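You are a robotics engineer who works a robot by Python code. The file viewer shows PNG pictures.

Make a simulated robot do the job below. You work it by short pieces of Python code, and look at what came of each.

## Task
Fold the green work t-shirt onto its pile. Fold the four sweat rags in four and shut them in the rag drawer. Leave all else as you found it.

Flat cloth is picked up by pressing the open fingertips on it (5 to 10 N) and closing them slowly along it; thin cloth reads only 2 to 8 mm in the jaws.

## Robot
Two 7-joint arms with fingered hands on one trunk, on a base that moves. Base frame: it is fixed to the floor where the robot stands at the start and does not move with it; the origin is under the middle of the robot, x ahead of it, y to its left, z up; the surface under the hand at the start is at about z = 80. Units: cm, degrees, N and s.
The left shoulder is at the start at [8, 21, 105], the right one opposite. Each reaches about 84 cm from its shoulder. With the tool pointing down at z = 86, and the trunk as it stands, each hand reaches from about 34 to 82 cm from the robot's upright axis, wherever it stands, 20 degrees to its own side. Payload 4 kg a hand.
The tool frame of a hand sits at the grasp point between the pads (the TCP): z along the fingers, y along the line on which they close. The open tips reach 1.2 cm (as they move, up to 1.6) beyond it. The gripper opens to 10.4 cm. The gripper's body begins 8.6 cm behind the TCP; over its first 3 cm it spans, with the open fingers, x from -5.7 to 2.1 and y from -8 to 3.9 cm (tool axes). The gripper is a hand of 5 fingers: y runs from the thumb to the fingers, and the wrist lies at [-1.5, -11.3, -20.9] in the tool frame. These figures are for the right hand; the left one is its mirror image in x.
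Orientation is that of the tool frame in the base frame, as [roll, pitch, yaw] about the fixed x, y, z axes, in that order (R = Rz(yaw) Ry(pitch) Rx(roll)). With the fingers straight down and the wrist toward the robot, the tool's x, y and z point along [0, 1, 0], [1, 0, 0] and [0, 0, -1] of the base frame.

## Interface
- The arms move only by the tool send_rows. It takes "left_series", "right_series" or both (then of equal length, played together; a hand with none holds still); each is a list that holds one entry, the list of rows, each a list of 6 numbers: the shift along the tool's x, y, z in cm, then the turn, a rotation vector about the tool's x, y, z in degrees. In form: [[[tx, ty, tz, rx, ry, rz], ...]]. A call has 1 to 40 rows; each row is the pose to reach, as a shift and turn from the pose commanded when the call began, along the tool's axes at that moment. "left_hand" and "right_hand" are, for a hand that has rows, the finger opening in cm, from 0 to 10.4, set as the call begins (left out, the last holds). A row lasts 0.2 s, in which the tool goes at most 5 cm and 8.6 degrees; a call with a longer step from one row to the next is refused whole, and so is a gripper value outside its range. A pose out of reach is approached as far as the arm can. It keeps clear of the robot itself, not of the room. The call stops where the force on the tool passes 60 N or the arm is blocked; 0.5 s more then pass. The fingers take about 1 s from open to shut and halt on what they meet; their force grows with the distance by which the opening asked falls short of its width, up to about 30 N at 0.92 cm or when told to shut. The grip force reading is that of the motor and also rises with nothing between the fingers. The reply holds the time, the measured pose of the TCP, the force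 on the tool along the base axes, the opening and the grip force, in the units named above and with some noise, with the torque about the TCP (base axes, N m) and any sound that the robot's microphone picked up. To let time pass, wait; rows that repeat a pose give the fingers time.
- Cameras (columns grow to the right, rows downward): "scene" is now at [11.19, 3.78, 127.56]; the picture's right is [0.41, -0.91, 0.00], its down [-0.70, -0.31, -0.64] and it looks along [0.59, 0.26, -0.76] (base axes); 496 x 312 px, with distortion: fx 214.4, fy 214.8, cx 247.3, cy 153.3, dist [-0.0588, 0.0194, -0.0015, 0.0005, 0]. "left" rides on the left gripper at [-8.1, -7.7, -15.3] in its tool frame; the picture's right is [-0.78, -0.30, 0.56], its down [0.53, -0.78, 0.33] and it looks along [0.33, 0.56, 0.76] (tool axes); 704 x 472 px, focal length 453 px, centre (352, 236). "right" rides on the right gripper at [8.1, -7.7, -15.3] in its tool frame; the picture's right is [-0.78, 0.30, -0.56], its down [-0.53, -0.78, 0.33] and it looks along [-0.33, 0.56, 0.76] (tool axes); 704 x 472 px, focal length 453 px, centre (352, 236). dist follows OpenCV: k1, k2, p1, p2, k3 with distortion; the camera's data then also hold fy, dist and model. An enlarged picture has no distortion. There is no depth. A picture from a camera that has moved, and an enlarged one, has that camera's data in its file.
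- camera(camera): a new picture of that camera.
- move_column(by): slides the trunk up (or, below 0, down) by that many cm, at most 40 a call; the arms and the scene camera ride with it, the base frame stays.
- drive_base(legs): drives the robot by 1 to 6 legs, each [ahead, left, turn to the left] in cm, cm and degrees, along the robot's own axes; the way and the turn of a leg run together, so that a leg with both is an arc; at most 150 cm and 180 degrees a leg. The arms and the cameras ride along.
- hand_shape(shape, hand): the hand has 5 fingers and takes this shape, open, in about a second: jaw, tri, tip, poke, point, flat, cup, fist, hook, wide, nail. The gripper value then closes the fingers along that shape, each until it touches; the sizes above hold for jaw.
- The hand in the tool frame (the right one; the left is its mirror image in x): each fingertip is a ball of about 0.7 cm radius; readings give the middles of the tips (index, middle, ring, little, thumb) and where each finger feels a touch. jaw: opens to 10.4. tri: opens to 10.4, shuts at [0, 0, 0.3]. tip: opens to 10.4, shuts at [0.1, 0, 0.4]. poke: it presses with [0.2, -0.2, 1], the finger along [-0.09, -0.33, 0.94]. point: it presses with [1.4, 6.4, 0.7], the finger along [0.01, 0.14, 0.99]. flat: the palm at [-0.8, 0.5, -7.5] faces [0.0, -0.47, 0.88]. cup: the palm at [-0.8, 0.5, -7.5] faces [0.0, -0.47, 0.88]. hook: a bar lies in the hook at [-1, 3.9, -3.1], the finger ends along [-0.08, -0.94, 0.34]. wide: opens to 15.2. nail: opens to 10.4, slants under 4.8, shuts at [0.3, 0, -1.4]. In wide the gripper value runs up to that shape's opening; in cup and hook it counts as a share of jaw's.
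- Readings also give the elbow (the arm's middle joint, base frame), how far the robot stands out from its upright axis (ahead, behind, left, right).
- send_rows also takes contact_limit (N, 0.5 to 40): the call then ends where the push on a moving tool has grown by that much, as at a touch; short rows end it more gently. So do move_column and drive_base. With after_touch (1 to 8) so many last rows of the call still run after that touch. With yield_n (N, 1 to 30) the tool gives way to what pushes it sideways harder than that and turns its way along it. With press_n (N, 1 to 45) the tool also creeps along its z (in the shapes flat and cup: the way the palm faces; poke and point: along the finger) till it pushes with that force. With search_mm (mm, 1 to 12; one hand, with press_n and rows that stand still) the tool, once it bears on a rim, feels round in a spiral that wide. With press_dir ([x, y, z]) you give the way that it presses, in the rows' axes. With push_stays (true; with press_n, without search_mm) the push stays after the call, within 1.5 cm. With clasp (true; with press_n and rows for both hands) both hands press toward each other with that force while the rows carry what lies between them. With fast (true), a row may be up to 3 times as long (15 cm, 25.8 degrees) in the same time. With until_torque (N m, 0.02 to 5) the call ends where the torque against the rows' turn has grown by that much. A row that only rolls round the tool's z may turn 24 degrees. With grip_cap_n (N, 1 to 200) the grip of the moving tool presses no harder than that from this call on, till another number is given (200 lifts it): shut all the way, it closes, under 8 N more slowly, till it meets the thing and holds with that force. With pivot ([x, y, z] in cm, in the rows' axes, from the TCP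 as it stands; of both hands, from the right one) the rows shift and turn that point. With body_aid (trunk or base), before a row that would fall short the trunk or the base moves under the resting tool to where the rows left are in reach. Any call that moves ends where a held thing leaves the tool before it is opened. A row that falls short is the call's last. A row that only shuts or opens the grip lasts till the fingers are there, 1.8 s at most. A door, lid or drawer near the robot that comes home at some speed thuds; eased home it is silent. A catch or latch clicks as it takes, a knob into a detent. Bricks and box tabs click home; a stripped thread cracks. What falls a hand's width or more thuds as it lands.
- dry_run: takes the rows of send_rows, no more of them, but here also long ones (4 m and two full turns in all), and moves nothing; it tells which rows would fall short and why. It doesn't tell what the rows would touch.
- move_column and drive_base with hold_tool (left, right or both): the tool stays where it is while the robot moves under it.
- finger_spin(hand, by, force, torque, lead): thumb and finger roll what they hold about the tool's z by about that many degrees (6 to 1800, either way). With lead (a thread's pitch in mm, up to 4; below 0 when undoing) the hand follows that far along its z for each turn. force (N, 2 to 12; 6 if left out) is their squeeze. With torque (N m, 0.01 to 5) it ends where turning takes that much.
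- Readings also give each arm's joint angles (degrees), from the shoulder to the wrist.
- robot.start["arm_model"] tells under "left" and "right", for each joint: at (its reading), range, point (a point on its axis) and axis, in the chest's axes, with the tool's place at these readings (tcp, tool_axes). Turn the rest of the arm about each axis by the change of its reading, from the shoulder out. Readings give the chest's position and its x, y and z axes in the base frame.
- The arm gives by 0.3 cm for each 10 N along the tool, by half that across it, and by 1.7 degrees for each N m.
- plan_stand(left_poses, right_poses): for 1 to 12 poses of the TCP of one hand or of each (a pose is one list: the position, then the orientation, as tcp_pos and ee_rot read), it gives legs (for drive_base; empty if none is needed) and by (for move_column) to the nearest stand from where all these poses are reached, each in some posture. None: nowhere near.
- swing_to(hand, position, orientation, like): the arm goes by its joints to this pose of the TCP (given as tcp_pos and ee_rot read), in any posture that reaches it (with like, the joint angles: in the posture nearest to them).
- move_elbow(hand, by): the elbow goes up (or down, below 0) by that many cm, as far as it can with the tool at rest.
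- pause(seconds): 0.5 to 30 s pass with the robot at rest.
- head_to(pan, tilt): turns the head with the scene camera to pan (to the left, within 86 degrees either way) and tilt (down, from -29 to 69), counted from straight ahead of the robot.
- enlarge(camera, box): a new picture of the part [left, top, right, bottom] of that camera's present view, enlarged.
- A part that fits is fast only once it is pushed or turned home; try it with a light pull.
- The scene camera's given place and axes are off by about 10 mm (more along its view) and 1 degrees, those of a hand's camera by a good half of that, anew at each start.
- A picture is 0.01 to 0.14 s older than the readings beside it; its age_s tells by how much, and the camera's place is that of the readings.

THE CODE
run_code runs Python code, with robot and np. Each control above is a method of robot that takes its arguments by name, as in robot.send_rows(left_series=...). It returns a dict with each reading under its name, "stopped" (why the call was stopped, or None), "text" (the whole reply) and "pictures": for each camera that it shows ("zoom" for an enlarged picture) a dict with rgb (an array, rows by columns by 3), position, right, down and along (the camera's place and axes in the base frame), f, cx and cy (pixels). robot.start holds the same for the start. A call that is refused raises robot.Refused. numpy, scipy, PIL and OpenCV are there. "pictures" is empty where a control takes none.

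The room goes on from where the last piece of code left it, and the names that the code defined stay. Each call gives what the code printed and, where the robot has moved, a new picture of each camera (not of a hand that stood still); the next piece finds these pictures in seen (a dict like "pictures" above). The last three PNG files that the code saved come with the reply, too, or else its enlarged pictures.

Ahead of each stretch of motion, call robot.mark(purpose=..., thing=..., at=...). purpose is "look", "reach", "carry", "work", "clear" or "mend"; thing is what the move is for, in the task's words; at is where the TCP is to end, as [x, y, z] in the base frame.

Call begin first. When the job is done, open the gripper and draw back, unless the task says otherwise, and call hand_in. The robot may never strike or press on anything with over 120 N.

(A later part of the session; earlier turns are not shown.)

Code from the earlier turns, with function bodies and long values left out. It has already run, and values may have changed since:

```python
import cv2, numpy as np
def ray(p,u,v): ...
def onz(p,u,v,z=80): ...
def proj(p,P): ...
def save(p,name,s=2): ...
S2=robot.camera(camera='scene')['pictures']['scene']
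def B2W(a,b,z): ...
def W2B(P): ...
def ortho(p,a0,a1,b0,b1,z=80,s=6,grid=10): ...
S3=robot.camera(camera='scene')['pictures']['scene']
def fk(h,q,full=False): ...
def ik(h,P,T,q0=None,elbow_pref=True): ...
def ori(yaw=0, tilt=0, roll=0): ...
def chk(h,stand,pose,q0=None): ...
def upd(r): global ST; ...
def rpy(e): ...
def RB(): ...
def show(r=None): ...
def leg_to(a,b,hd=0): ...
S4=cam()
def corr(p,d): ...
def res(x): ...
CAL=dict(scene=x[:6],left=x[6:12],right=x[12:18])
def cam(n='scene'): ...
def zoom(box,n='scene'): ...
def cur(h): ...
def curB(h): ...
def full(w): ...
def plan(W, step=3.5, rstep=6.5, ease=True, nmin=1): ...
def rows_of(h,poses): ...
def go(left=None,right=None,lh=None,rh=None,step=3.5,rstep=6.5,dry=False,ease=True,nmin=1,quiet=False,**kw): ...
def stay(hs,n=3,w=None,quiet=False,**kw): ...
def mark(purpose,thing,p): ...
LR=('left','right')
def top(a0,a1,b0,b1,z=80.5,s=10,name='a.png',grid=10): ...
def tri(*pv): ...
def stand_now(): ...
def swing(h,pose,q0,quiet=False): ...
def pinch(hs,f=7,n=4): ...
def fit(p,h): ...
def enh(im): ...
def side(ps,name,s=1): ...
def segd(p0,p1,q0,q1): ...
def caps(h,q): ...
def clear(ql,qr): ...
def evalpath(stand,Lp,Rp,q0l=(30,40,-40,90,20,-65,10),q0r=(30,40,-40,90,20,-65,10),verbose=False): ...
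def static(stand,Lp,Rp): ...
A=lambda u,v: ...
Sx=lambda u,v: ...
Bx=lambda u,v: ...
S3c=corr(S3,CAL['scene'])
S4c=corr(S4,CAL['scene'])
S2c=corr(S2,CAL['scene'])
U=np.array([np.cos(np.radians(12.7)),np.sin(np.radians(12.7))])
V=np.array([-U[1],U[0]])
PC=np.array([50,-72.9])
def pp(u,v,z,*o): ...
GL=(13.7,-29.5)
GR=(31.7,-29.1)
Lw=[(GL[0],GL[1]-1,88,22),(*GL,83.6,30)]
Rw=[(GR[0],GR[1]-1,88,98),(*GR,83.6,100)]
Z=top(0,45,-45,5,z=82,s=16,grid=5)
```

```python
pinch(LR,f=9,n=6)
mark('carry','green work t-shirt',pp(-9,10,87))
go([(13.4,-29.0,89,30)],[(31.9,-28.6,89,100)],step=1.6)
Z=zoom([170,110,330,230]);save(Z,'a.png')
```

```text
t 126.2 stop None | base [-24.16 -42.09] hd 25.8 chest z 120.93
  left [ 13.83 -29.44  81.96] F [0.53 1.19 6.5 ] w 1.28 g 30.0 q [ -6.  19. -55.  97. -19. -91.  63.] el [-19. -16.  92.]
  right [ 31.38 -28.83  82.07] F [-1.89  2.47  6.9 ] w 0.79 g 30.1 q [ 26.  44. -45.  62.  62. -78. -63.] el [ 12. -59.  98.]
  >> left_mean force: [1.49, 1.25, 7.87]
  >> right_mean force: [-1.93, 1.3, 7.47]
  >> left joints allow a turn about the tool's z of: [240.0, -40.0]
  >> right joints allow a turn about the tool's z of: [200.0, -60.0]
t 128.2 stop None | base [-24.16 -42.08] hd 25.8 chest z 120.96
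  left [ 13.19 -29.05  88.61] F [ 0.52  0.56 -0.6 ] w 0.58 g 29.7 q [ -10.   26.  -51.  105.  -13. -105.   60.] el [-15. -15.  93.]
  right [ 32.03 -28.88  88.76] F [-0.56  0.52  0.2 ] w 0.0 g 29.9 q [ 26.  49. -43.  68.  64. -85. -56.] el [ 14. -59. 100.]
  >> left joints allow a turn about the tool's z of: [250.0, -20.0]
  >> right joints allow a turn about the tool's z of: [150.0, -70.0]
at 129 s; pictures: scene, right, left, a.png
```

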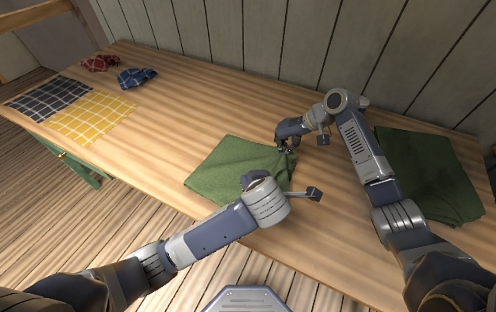

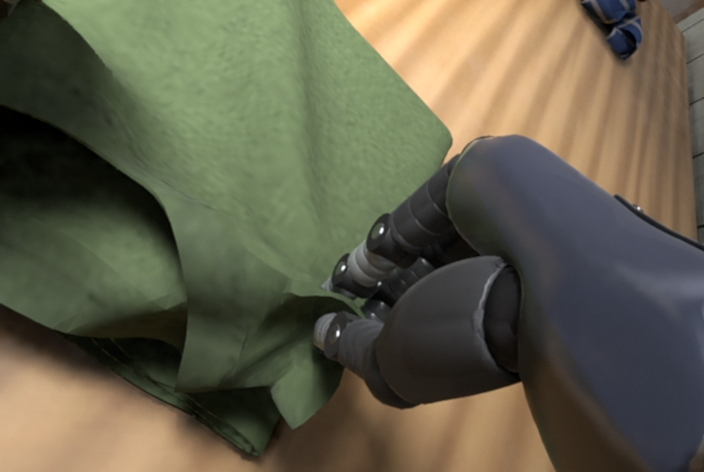

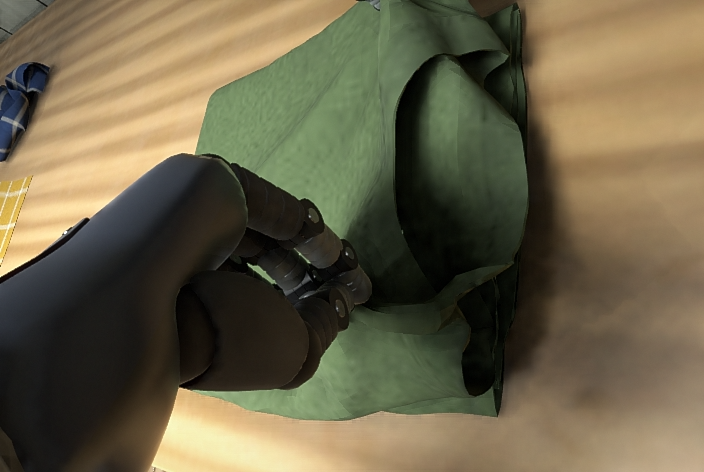

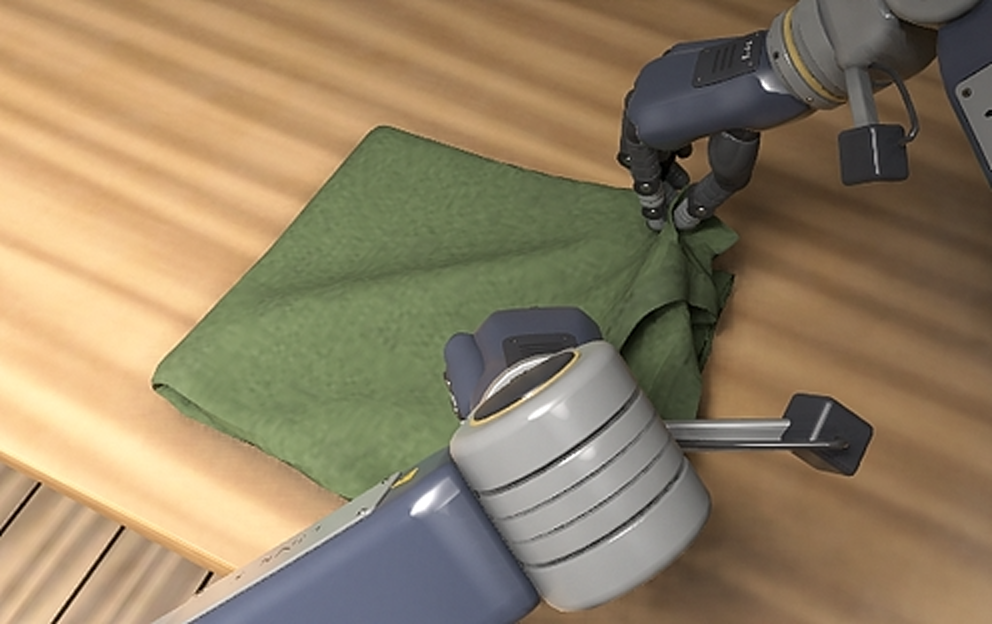

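```python
pl,pr=cam('left'),cam('right')
print('hemF',tri((pr,(258,457)),(pl,(518,4)),(Z,(733/2,275/2))))
print('shF',tri((pr,(293,428)),(Z,(737/2,238/2))))
for z in(80.3,82,84,86): print(z,W2B(onz(pl,497,415,z)))
Z1=zoom([330,200,620,440],'left');Z2=zoom([30,270,360,472],'right');side([Z1,Z2],'a.png')
```

```text
hemF [ 35.15 -33.57  80.33   0.1 ]
shF [ 33.13 -33.26  87.08   0.07]
80.3 [ 10.02 -32.9   80.3 ]
82 [ 10.07 -33.42  82.  ]
84 [ 10.14 -34.04  84.  ]
86 [ 10.21 -34.66  86.  ]
x offsets [   0  704 1408]
at 131 s; pictures: a.png
```

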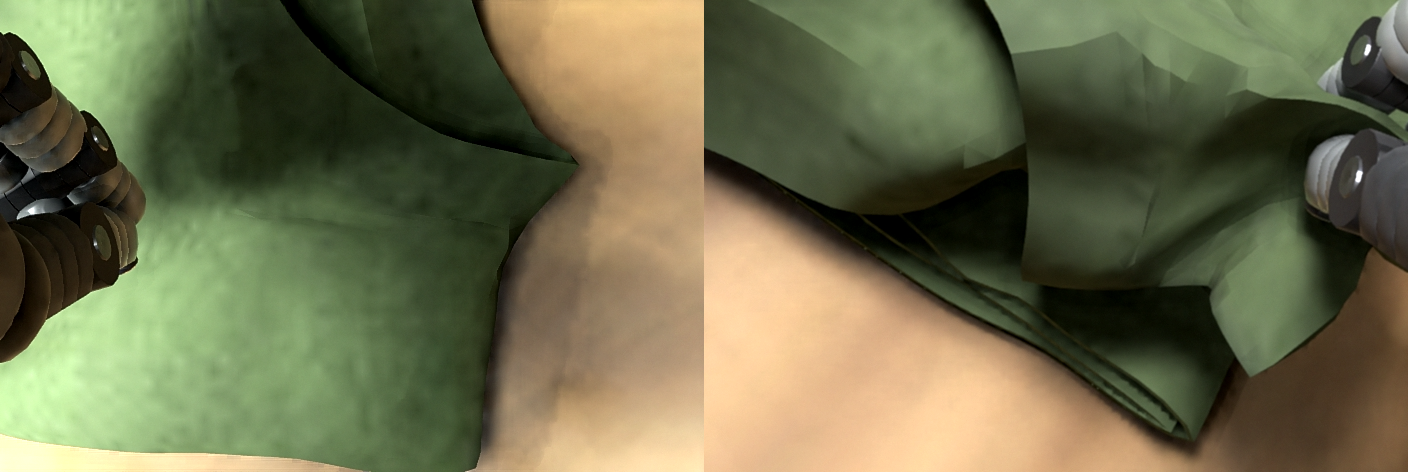

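```python
mark('mend','green work t-shirt',(31.5,-29.3,83))
go(right=[(31.6,-29.3,83.0,100)],step=1.8,quiet=True)
stay(['right'],3,w=5.2,quiet=True)
go([(12,-29,92,20)],[(32,-31,91,95)],step=2.5,lh=5.2)
Z=top(0,45,-45,5,z=82,s=16,grid=5);save(Z,'b.png')
```

```text
t 132.1 stop stopped in row 1 (left hand): the held thing left the tool; the commanded pose is now the measured one | base [-24.16 -42.09] hd 25.8 chest z 120.96
  left [ 13.19 -29.04  88.58] F [ 0.19  0.25 -0.7 ] w 0.0 g 29.9 q [ -10.   26.  -51.  104.  -13. -105.   60.] el [-15. -15.  93.]
  right [ 32.02 -28.83  88.76] F [-1.33  0.15 -1.  ] w 0.0 g 29.7 q [ 26.  49. -43.  68.  63. -85. -56.] el [ 14. -59. 100.]
  >> right joints allow a turn about the tool's z of: [150.0, -70.0]
  >> stopped in row 1 (left hand): the held thing left the tool; the commanded pose is now the measured one
t 134.9 stop None | base [-24.16 -42.09] hd 25.8 chest z 120.96
  left [ 12.09 -28.87  92.02] F [-0.21  0.6  -0.6 ] w 5.14 g 0.0 q [  -7.   27.  -51.  112.   -9. -106.   49.] el [-15. -14.  94.]
  right [ 32.07 -31.05  91.15] F [ 0.66 -0.23  0.  ] w 5.31 g 0.1 q [ 30.  48. -42.  74.  62. -88. -51.] el [ 14. -61. 100.]
  >> left joints allow a turn about the tool's z of: [240.0, -20.0]
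  >> right joints allow a turn about the tool's z of: [130.0, -90.0]
at 135 s; pictures: scene, right, left, a.png, b.png
```

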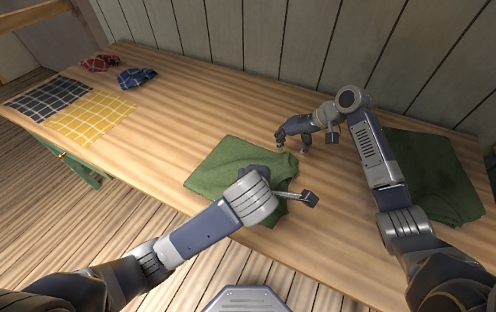

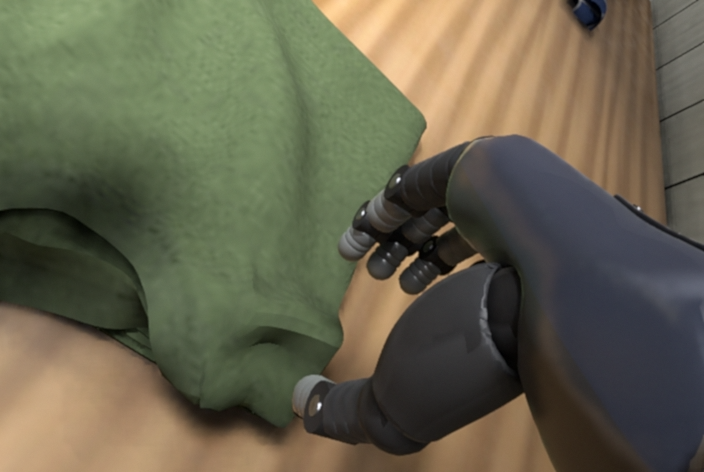

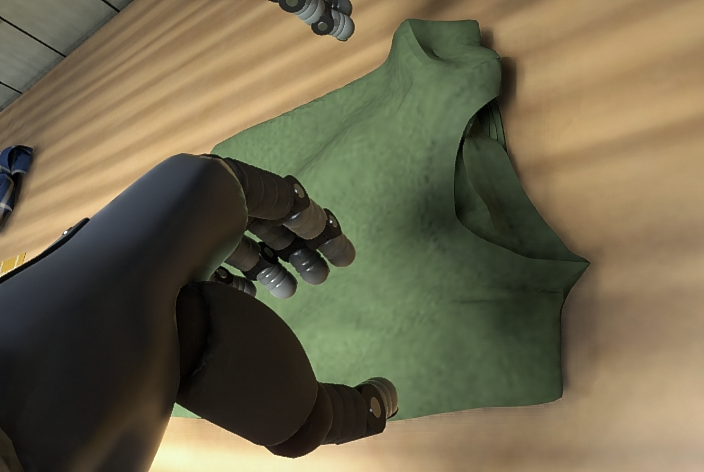

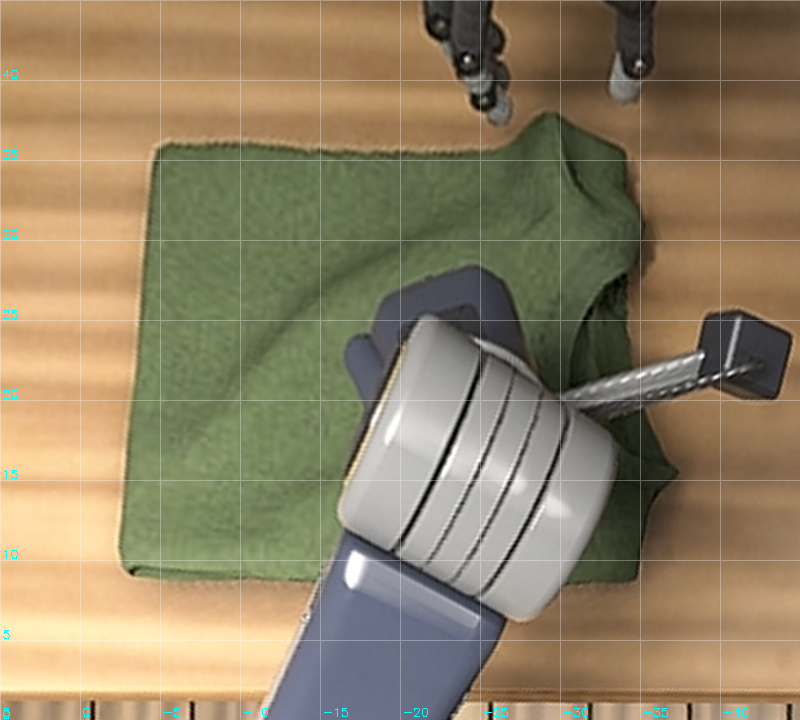

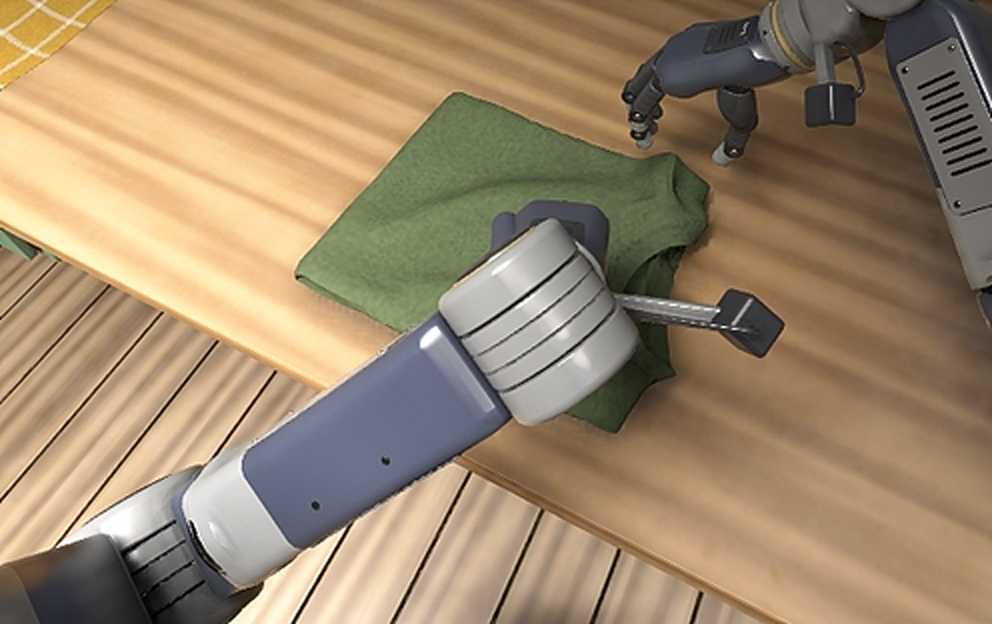

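```python
class Stop(Exception): pass
_go,_stay=go,stay
def go(*a,ok=False,**k):
    r=_go(*a,**k)
    if not k.get('dry') and r['stopped'] and not ok: raise Stop(r['stopped'])
    return r
def stay(*a,ok=False,**k):
    r=_stay(*a,**k)
    if r['stopped'] and not ok: raise Stop(r['stopped'])
    return r
def sgo(*a,**k):
    kk={x:k[x] for x in k if x in('left','right','step','rstep')}
    import io,contextlib
    b=io.StringIO()
    with contextlib.redirect_stdout(b): d=_go(*a,dry=True,**kk)
    if 'every row' not in d['text']: raise Stop(d['text'].split('\n')[0]+' / '+d['text'].split('\n')[1][:300])
    return go(*a,**k)
Z1=zoom([370,0,600,170],'left');Z2=zoom([90,270,390,472],'right');side([Z1,Z2],'a.png')
Z3=zoom([255,135,315,185]);save(Z3,'b.png',1.5)
```

```text
x offsets [   0  704 1408]
at 135 s; pictures: a.png, b.png
```

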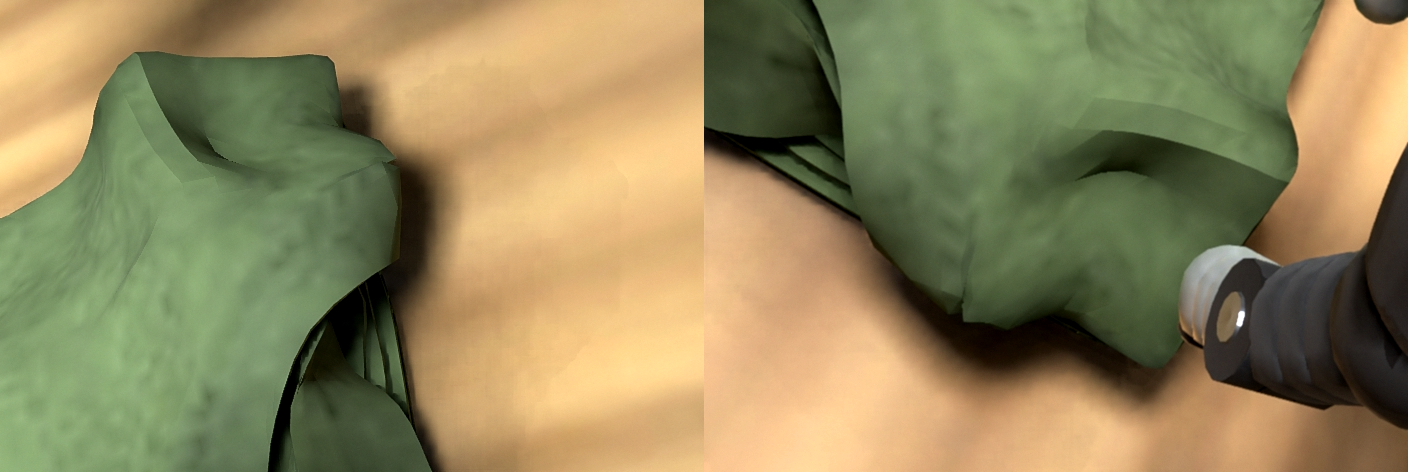

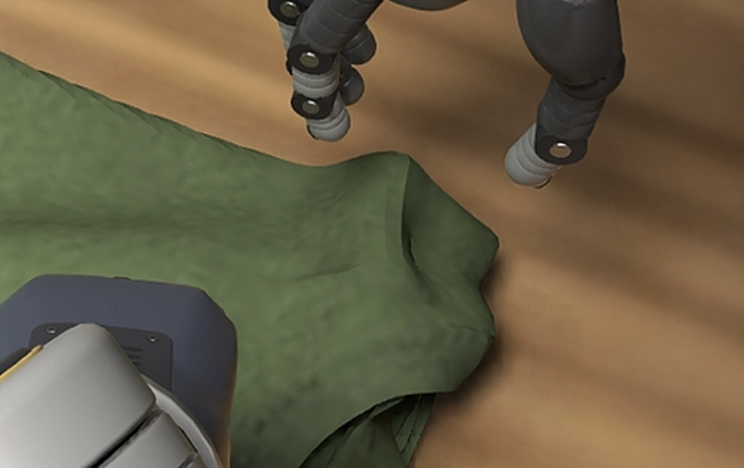

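```python
mark('mend','green work t-shirt',(31.2,-39,84.6))
sgo(right=[(31.2,-28.6,86.5,92,-15),(31.2,-29.5,84.8,92,-15),(31.2,-39,84.5,92,-15),(32,-38,90,80,-5)],step=2,quiet=True)
mark('reach','green work t-shirt',(32,-7.5,83))
show(robot.drive_base(legs=[leg_to(-31,-25,5)],hold_tool='right'))
Z=top(0,45,-45,5,z=82,s=16,grid=5);save(Z,'b.png')
print(curB('left'),curB('right'))
```

```text
t 142.5 stop None | base [-31.06 -25.  ] hd 5.4 chest z 120.89
  left [  7.53 -24.94  92.04] F [ 0.22 -0.29  0.  ] w 5.14 g 0.1 q [  -7.   27.  -51.  112.   -9. -106.   49.] el [-12.  -2.  94.]
  right [ 32.   -37.36  89.76] F [ 0.57 -0.2   0.3 ] w 5.23 g 0.0 q [ 23.  61. -40.  48.  64. -87. -67.] el [  3. -54. 105.]
[  7.53 -24.94  92.04  -0.35  -0.2    0.  ] [ 32.   -37.36  89.76  80.25  -4.9   -0.2 ]
at 143 s; pictures: scene, right, left, a.png, b.png
```

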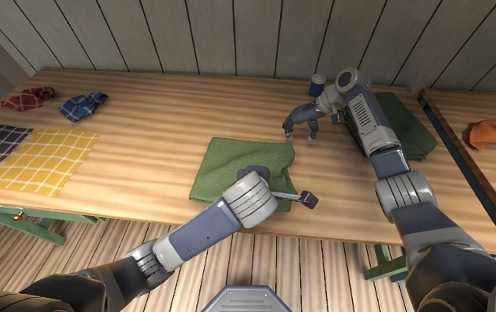

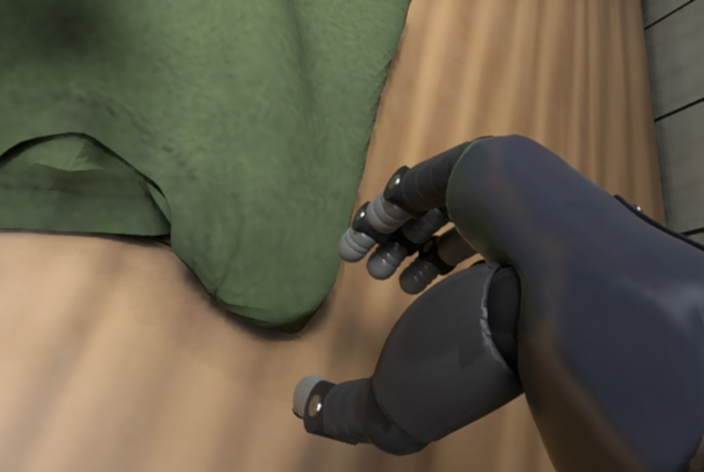

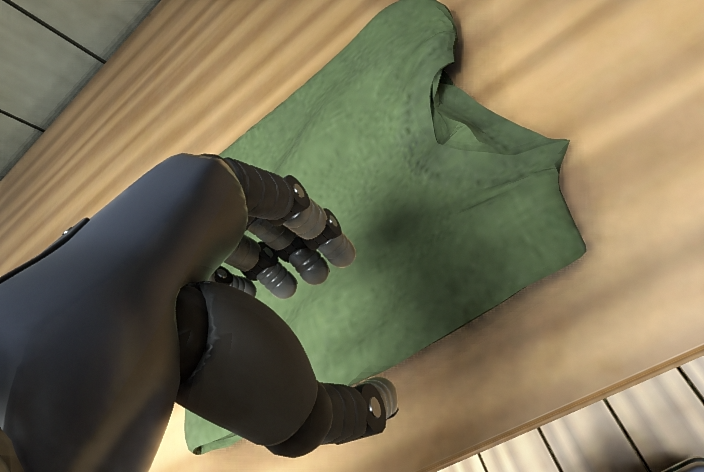

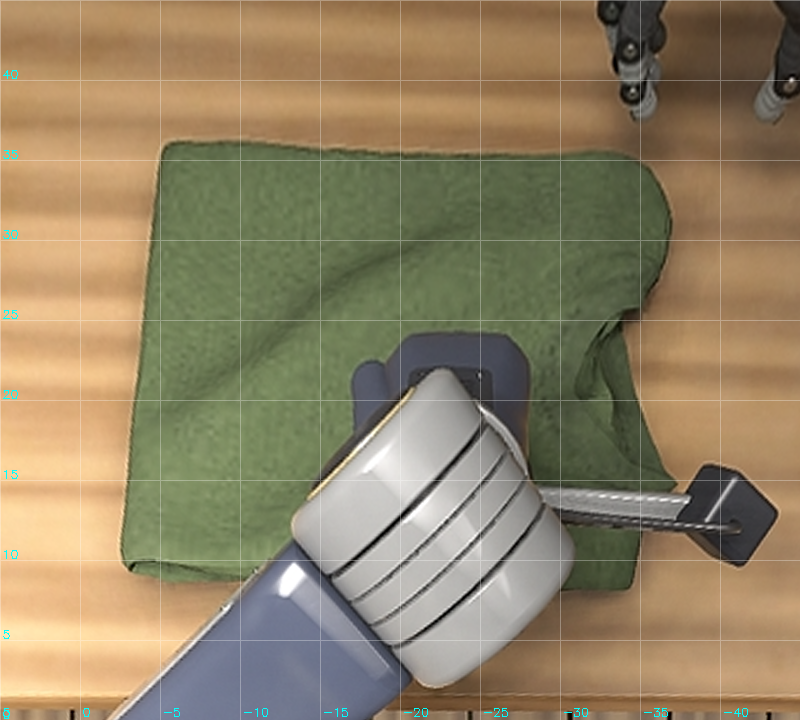

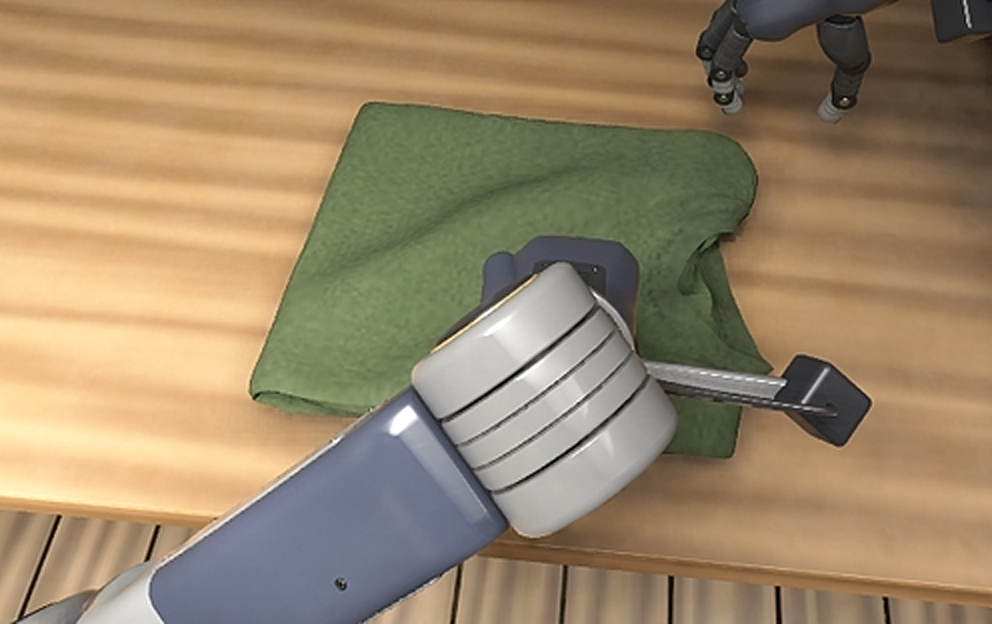

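```python
def rot2(p,P,deg):
    t=np.radians(deg);d=np.array(p[:2],float)-P;return np.array(P)+[d[0]*np.cos(t)-d[1]*np.sin(t),d[0]*np.sin(t)+d[1]*np.cos(t)]
def arc(h,P,deg,n=6):
    c=curB(h);return [(*rot2(c,P,deg*k/n),c[2],c[3]+deg*k/n,0,0) for k in range(1,n+1)]
mark('reach','green work t-shirt',(32.2,-9,82))
sgo([(28,-11,88,0),(32.2,-9.2,83.3,0)],[(31.8,-29,88,72),(31.6,-27,83.5,70)],lh=2,rh=2,quiet=True)
stay(LR,6,press_n=6)
P1=np.array([9.3,-33.5])
Lw,Rw=arc('left',P1,-40),arc('right',P1,-40)
mark('carry','green work t-shirt',Lw[-1])
sgo(Lw,Rw,step=1.6,rstep=3,press_n=6)
Z=top(0,55,-55,0,z=82,s=14,grid=5);save(Z,'b.png')
```

```text
t 147.5 stop None | base [-31.06 -25.01] hd 5.4 chest z 121.03
  left [32.31 -9.14 82.13] F [-0.42  1.53  2.5 ] w 1.91 g 0.0 q [  8.  42. -37.  63.  11. -62.  21.] el [-7.  2. 98.]
  right [ 31.47 -26.94  82.35] F [-0.24  0.51  2.9 ] w 2.12 g 0.0 q [ 13.  51. -39.  48.  59. -68. -55.] el [  1. -49. 101.]
  >> left_mean force: [-0.01, 0.02, 0.8]
  >> right_mean force: [-0.03, -0.05, 0.74]
  >> left joints allow a turn about the tool's z of: [80.0, -80.0]
  >> right joints allow a turn about the tool's z of: [150.0, -30.0]
Traceback (most recent call last):
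  File "code49", line 12, in <module>
    sgo(Lw,Rw,step=1.6,rstep=3,press_n=6)
    ~~~^^^^^^^^^^^^^^^^^^^^^^^^^^^^^^^^^^
  File "code47", line 17, in sgo
    if 'every row' not in d['text']: raise Stop(d['text'].split('\n')[0]+' / '+d['text'].split('\n')[1][:300])
                                     ^^^^^^^^^^^^^^^^^^^^^^^^^^^^^^^^^^^^^^^^^^^^^^^^^^^^^^^^^^^^^^^^^^^^^^^^^
Stop: left hand would fall short: row 11, 12, 13, 14, 15, 16, 17 (row 11: joint 4 at its end (1 is at the shoulder); short by 0.4 cm and 1.0 degrees; no clear posture reaches the last pose from here; it does with the base 10.0 cm ahead and 0.0 to the left and the trunk moved by -15.0; with body_aid the robot looks for a place from which the rows are in reach) / left fingertips at the last pose, as now bent (base frame): [[86.6, -2.6, 81.6], [87.2, -1.0, 81.6], [87.8, 0.6, 82.0], [88.6, 1.9, 83.2], [83.5, -0.8, 81.7]]
at 148 s; pictures: scene, right, left
```

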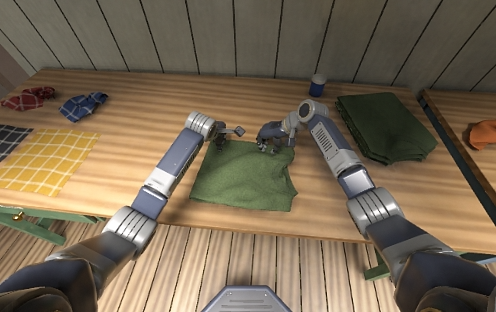

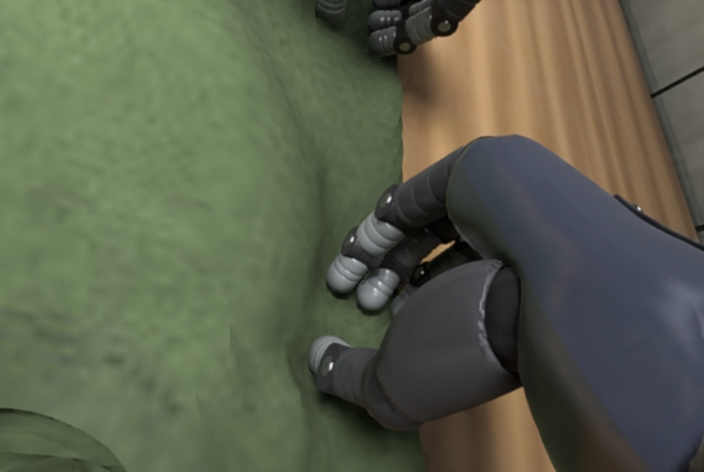

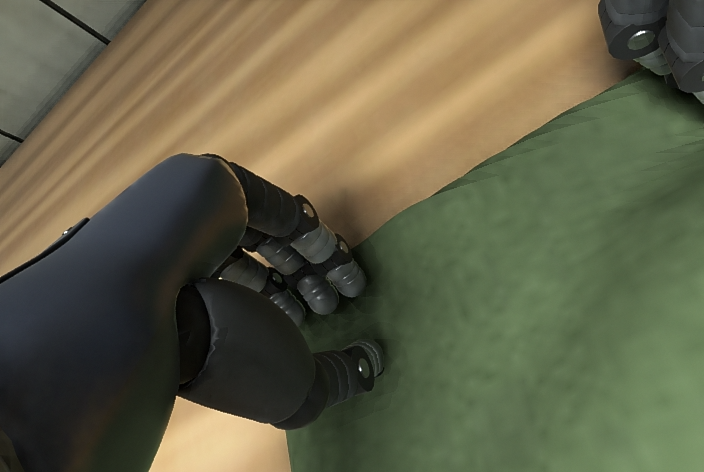

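```python
for st in[(-24,-33,0,121),(-24,-30,-8,121),(-22,-33,0,121)]:
    print(st,evalpath(st,Lw,Rw))
show(robot.drive_base(legs=[leg_to(-23,-32,0)],hold_tool='both'))
stay(LR,3,press_n=6,quiet=True)
Lw,Rw=arc('left',P1,-40),arc('right',P1,-40)
sgo(Lw,Rw,step=1.6,rstep=3,press_n=6)
Z=top(0,55,-55,0,z=82,s=14,grid=5);save(Z,'b.png')
```

```text
(-24, -33, 0, 121) [ 0.  38.5  8.3  5.8]
(-24, -30, -8, 121) [ 0.  47.1  8.3  5.8]
(-22, -33, 0, 121) [ 0.  45.4  8.3  5.8]
t 151.0 stop None | base [-22.41 -31.79] hd -0.1 chest z 120.95
  left [32.36 -9.37 82.09] F [-1.05 -0.27  3.  ] w 1.9 g 0.2 q [ 31.  21. -34.  90.  10. -70.   4.] el [-8. -5. 93.]
  right [ 31.53 -27.09  82.4 ] F [0.11 0.6  2.3 ] w 1.45 g 1.0 q [  4.  44. -43.  62.  51. -67. -40.] el [  5. -56.  98.]
t 156.2 stop None | base [-22.41 -31.79] hd -0.1 chest z 120.95
  left [ 42.62 -29.72  81.89] F [0.32 1.8  6.1 ] w 1.09 g 0.6 q [  2.  51. -35.  46.  39. -56. -21.] el [  7.  -9. 101.]
  right [ 30.6  -42.87  82.08] F [0.29 2.34 6.5 ] w 1.33 g 0.5 q [ 24.  23. -38.  88.  24. -70. -14.] el [ -6. -58.  93.]
  >> left joints allow a turn about the tool's z of: [40.0, -90.0]
  >> right joints allow a turn about the tool's z of: [180.0, -130.0]
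at 157 s; pictures: scene, right, left, a.png, b.png
```

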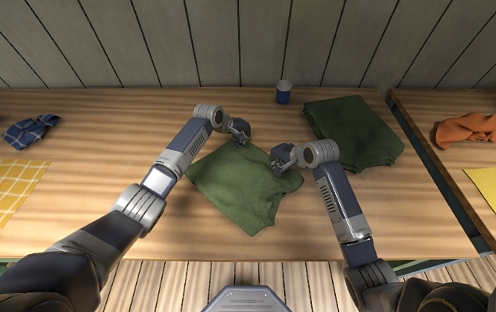

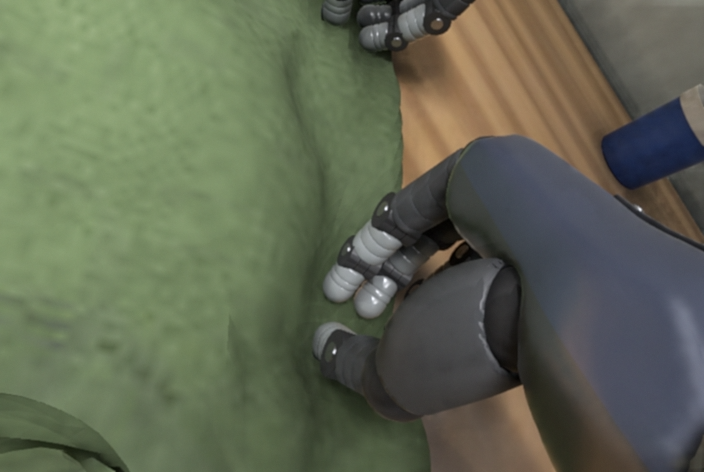

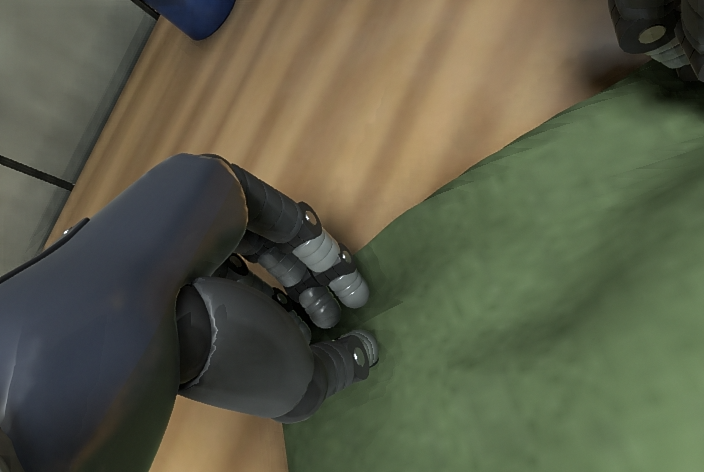

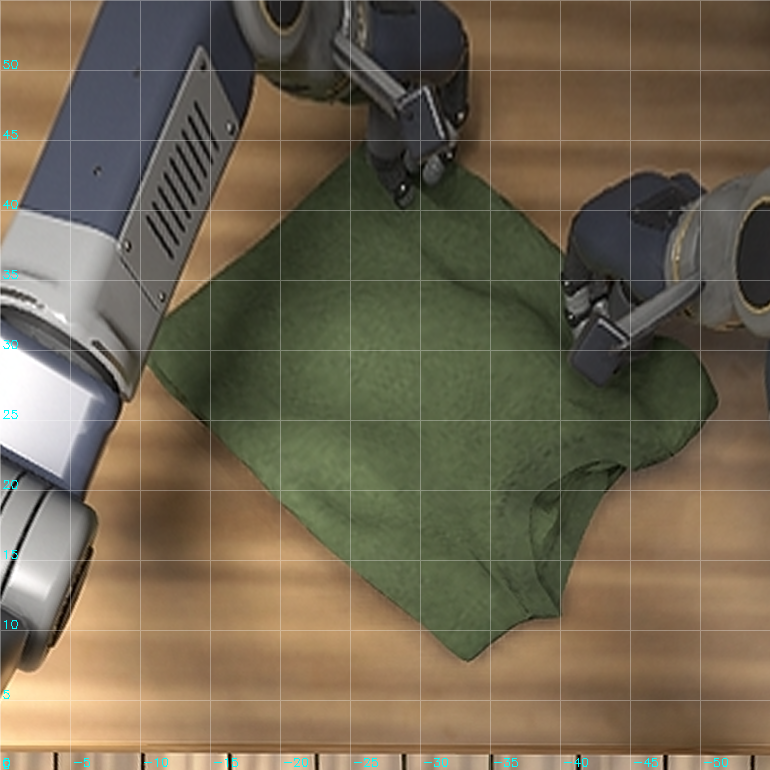

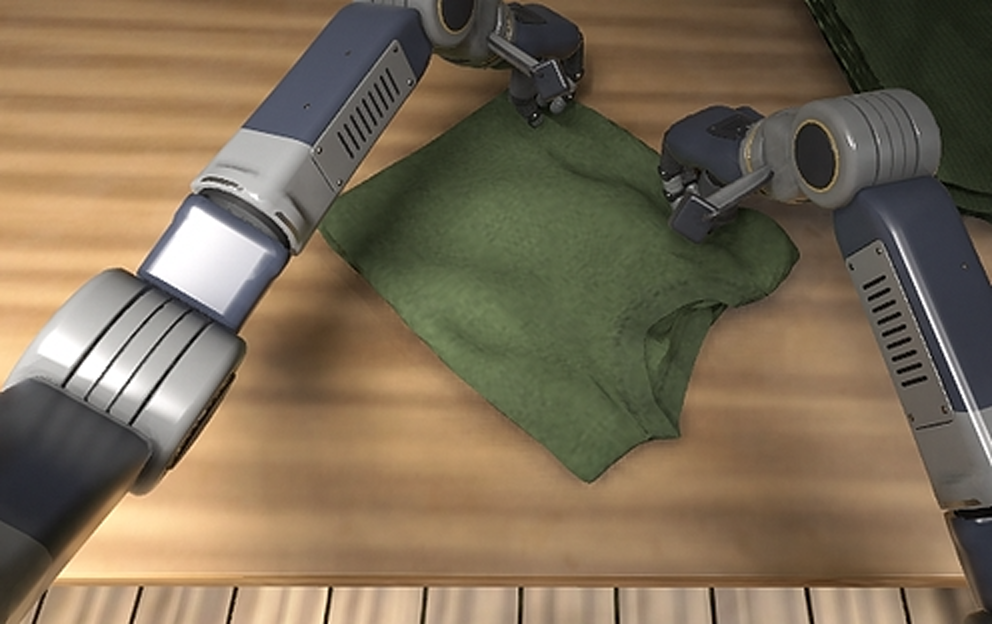

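```python
mark('reach','green work t-shirt',(15.8,-30.2,82))
sgo(left=[(41.5,-29.5,86.5,-38),(24,-27,89,-20),(15.8,-30.2,83.4,-10)],lh=2,quiet=True)
show(robot.drive_base(legs=[leg_to(-39,-28,0)],hold_tool='both'))
stay(LR,5,press_n=6)
P2=np.array([30,-10.])
def arc2(h,P,deg,sh,n=6):
    c=curB(h);return [(*(rot2(c,P,deg*k/n)+np.array(sh)*k/n),c[2],c[3]+deg*k/n,0,0) for k in range(1,n+1)]
Lw,Rw=arc2('left',P2,-47,(-1.3,0)),arc2('right',P2,-47,(-1.3,0))
print(Lw[-1],Rw[-1])
mark('carry','green work t-shirt',Lw[-1])
sgo(Lw,Rw,step=1.8,rstep=3,press_n=6)
Z=top(-12,40,-50,0,z=82,s=14,grid=5);save(Z,'b.png')
```

```text
t 157.7 stop stopped in row 4 (left hand): the held thing left the tool; the commanded pose is now the measured one | base [-22.42 -31.8 ] hd -0.1 chest z 120.94
  left [ 41.81 -29.74  85.49] F [-0.43  0.58 -0.5 ] w 1.76 g 0.0 q [  4.  50. -35.  54.  36. -62. -16.] el [  7.  -9. 101.]
  right [ 30.76 -42.84  82.15] F [-0.16  1.65  4.8 ] w 1.31 g 0.8 q [ 24.  23. -38.  88.  24. -70. -14.] el [ -6. -58.  93.]
  >> left joints allow a turn about the tool's z of: [50.0, -100.0]
  >> stopped in row 4 (left hand): the held thing left the tool; the commanded pose is now the measured one
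Traceback (most recent call last):
  File "code51", line 3, in <module>
    sgo(left=[(41.5,-29.5,86.5,-38),(24,-27,89,-20),(15.8,-30.2,83.4,-10)],lh=2,quiet=True)
    ~~~^^^^^^^^^^^^^^^^^^^^^^^^^^^^^^^^^^^^^^^^^^^^^^^^^^^^^^^^^^^^^^^^^^^^^^^^^^^^^^^^^^^^
  File "code47", line 18, in sgo
    return go(*a,**k)
  File "code47", line 6, in go
    if not k.get('dry') and r['stopped'] and not ok: raise Stop(r['stopped'])
                                                     ^^^^^^^^^^^^^^^^^^^^^^^^
Stop: stopped in row 4 (left hand): the held thing left the tool; the commanded pose is now the measured one
at 158 s; pictures: scene, left
```

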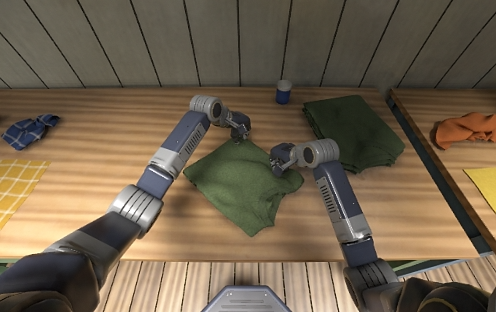

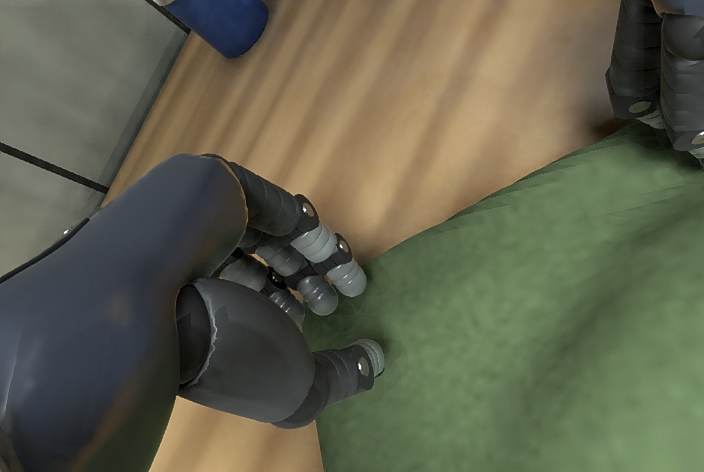

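```python
sgo(left=[(38,-29,88,-35),(24,-27,88.5,-20),(15.8,-30.2,83.4,-10)],lh=2,quiet=True)
show(robot.drive_base(legs=[leg_to(-39,-28,0)],hold_tool='both'))
stay(LR,5,press_n=6)
P2=np.array([30,-10.])
def arc2(h,P,deg,sh,n=6):
    c=curB(h);return [(*(rot2(c,P,deg*k/n)+np.array(sh)*k/n),c[2],c[3]+deg*k/n,0,0) for k in range(1,n+1)]
Lw,Rw=arc2('left',P2,-47,(-1.3,0)),arc2('right',P2,-47,(-1.3,0))
print(Lw[-1],Rw[-1])
mark('carry','green work t-shirt',Lw[-1])
sgo(Lw,Rw,step=1.8,rstep=3,press_n=6)
Z=top(-12,40,-50,0,z=82,s=14,grid=5);save(Z,'b.png')
```

```text
t 164.7 stop None | base [-39.33 -28.61] hd 0.4 chest z 120.89
  left [ 15.55 -30.17  83.34] F [0.2  0.57 0.  ] w 1.76 g 0.0 q [ -1.  35. -43.  78.   2. -73.  35.] el [-16.  -6.  95.]
  right [ 30.57 -42.88  82.04] F [0.36 0.72 4.1 ] w 1.31 g 0.1 q [ 11.  55. -30.  37.  41. -54. -29.] el [ -8. -54. 102.]
t 166.1 stop None | base [-39.32 -28.61] hd 0.4 chest z 120.89
  left [ 15.55 -30.19  82.13] F [0.54 0.02 2.8 ] w 1.77 g 0.1 q [ -1.  34. -43.  77.   2. -71.  35.] el [-16.  -6.  95.]
  right [ 30.74 -42.83  82.12] F [0.58 0.43 5.4 ] w 1.31 g 0.7 q [ 11.  55. -30.  37.  41. -54. -29.] el [ -8. -54. 102.]
  >> left_mean force: [0.13, 0.16, 0.47]
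  >> right_mean force: [-0.84, 0.23, 4.77]
  >> left joints allow a turn about the tool's z of: [110.0, -100.0]
  >> right joints allow a turn about the tool's z of: [90.0, -20.0]
(np.float64(4.074013432095133), np.float64(-13.20138165367743), np.float64(82.04602525393153), np.float64(-56.74999999999999), 0, 0) (np.float64(5.184773936080142), np.float64(-32.93276988159366), np.float64(81.95809994807016), np.float64(-16.650000000000006), 0, 0)
t 170.1 stop None | base [-39.32 -28.61] hd 0.4 chest z 121.03
  left [  4.12 -13.37  81.97] F [ 0.83 -3.05  5.7 ] w 1.76 g 0.0 q [ 40.  12. -37.  99.  39. -87. -53.] el [-29.  -3.  91.]
  right [  5.18 -33.07  82.  ] F [ 1.25 -2.46  5.9 ] w 1.32 g 0.8 q [ -0.  13. -41.  99. -23. -88.  55.] el [-26. -50.  91.]
  >> left joints allow a turn about the tool's z of: [170.0, -130.0]
  >> right joints allow a turn about the tool's z of: [50.0, -240.0]
at 170 s; pictures: scene, right, left, a.png, b.png
```

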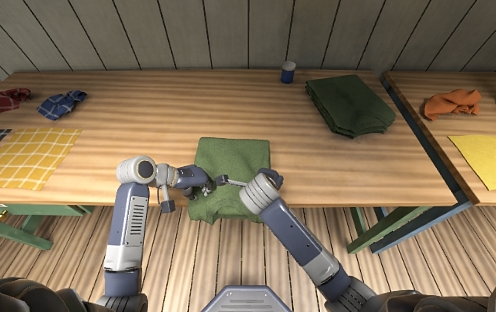

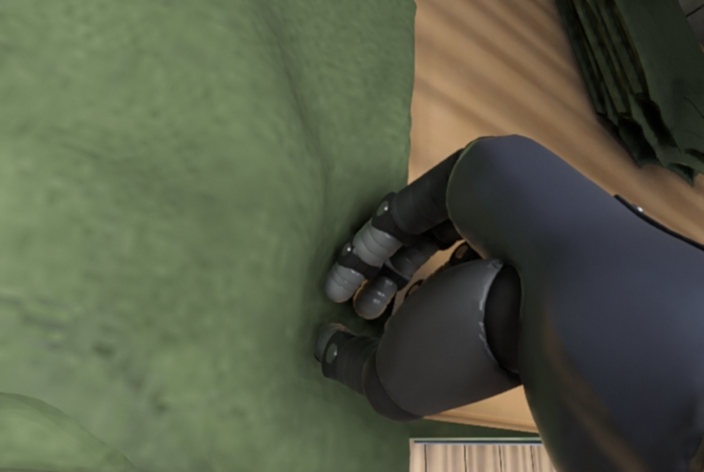

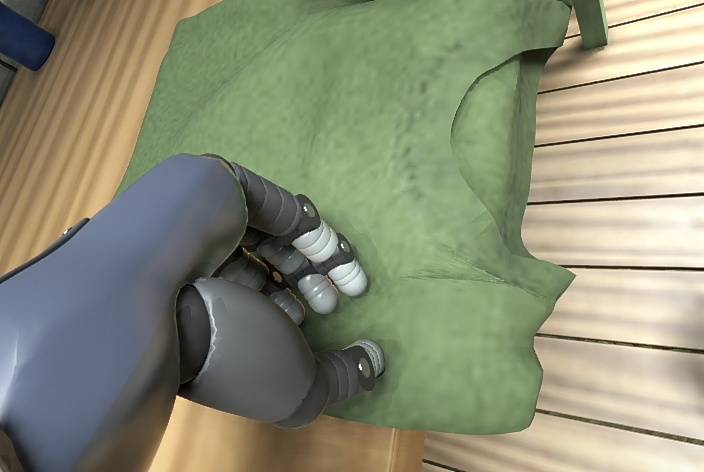

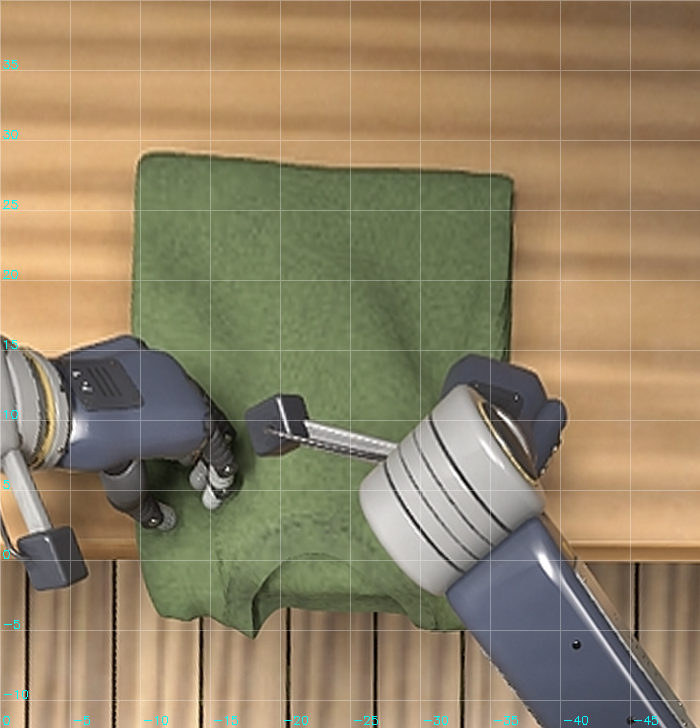

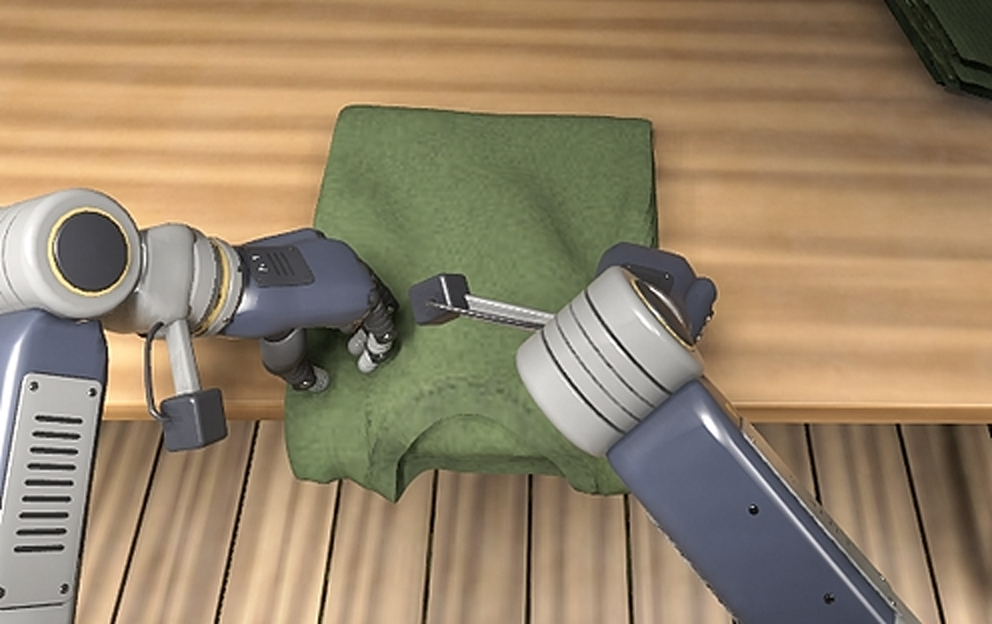

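```python
mark('reach','green work t-shirt',(-0.4,-13,80.7))
def lift(hs,dz=6,w=None,step=2.5,d=(0,0)):
    # straight up off a pressed cloth; a 'held thing left' report on the way is no mishap here
    tg={h:curB(h)+[d[0],d[1],dz,0,0,0] for h in hs}
    for i in range(3):
        r=go(**{h:[tuple(tg[h])] for h in hs},step=step,quiet=True,ok=True,**({('lh' if h=='left' else 'rh'):w for h in hs} if w is not None else {}))
        if not r['stopped']: return r
        if 'held thing left' not in r['stopped']: raise Stop(r['stopped'])
lift(LR,6,w=3)
show(robot.drive_base(legs=[leg_to(-52,-23,0)]))
Z=top(-12,40,-50,0,z=82,s=14,grid=5);save(Z,'b.png')
Lw=[(-11,-10,85,-30,40),(-10,-10.6,79.5,-15,72)];Rw=[(-11,-34,85,5,40),(-10,-35.5,79.5,15,72)]
print(evalpath(stand_now(),Lw,Rw,verbose=True))
d=go(Lw,Rw,dry=True)
```

```text
t 174.8 stop None | base [-52.25 -22.6 ] hd -0.4 chest z 120.85
  left [-8.46 -7.75 87.7 ] F [0.2  0.57 0.4 ] w 2.7 g 0.0 q [ 38.  19. -35. 105.  42. -96. -45.] el [-38.   4.  92.]
  right [ -7.73 -27.56  87.78] F [0.51 0.24 0.2 ] w 2.93 g 0.0 q [  -3.   19.  -39.  106.  -20. -100.   52.] el [-36. -44.  92.]
left [-11. -10.  85. -30.  40.   0.] [ 38. -27. -13. 110.  73. -55. -89.] e 0.0 el [-57. -11.  95.]
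right [-11. -34.  85.   5.  40.   0.] [ 14. -35. -21. 112.  -1.  -2. -11.] e 0.0 el [-63. -39.  97.]
left [-10.  -10.6  79.5 -15.   72.    0. ] [  72.  -29.  -26.   69.  114.  -80. -147.] e 0.0 el [-50. -16.  95.]
right [-10.  -35.5  79.5  15.   72.    0. ] [ -0. -20.  -1.  69. -15.  61.  12.] e 0.0 el [-56. -44.  93.]
[  0.   25.   13.  -10.3]
dry 15 rows: every row is in reach
left fingertips at the last pose, as now bent (base frame): [[30.4, -1.4, 81.5], [30.4, 0.3, 81.4], [29.8, 1.9, 81.7], [28.6, 3.3, 82.2], [28.9, -1.0, 77.2]]
right fingertips at the last pose, as now bent (base frame): [[38.2, -23.3, 81.5], [39.2, -24.7, 81.5], [39.8, -26.3, 81.6], [39.8, -28.1, 82.2], [37.3, -24.6, 77.2]]
at 175 s; pictures: scene, right, left, a.png, b.png
```

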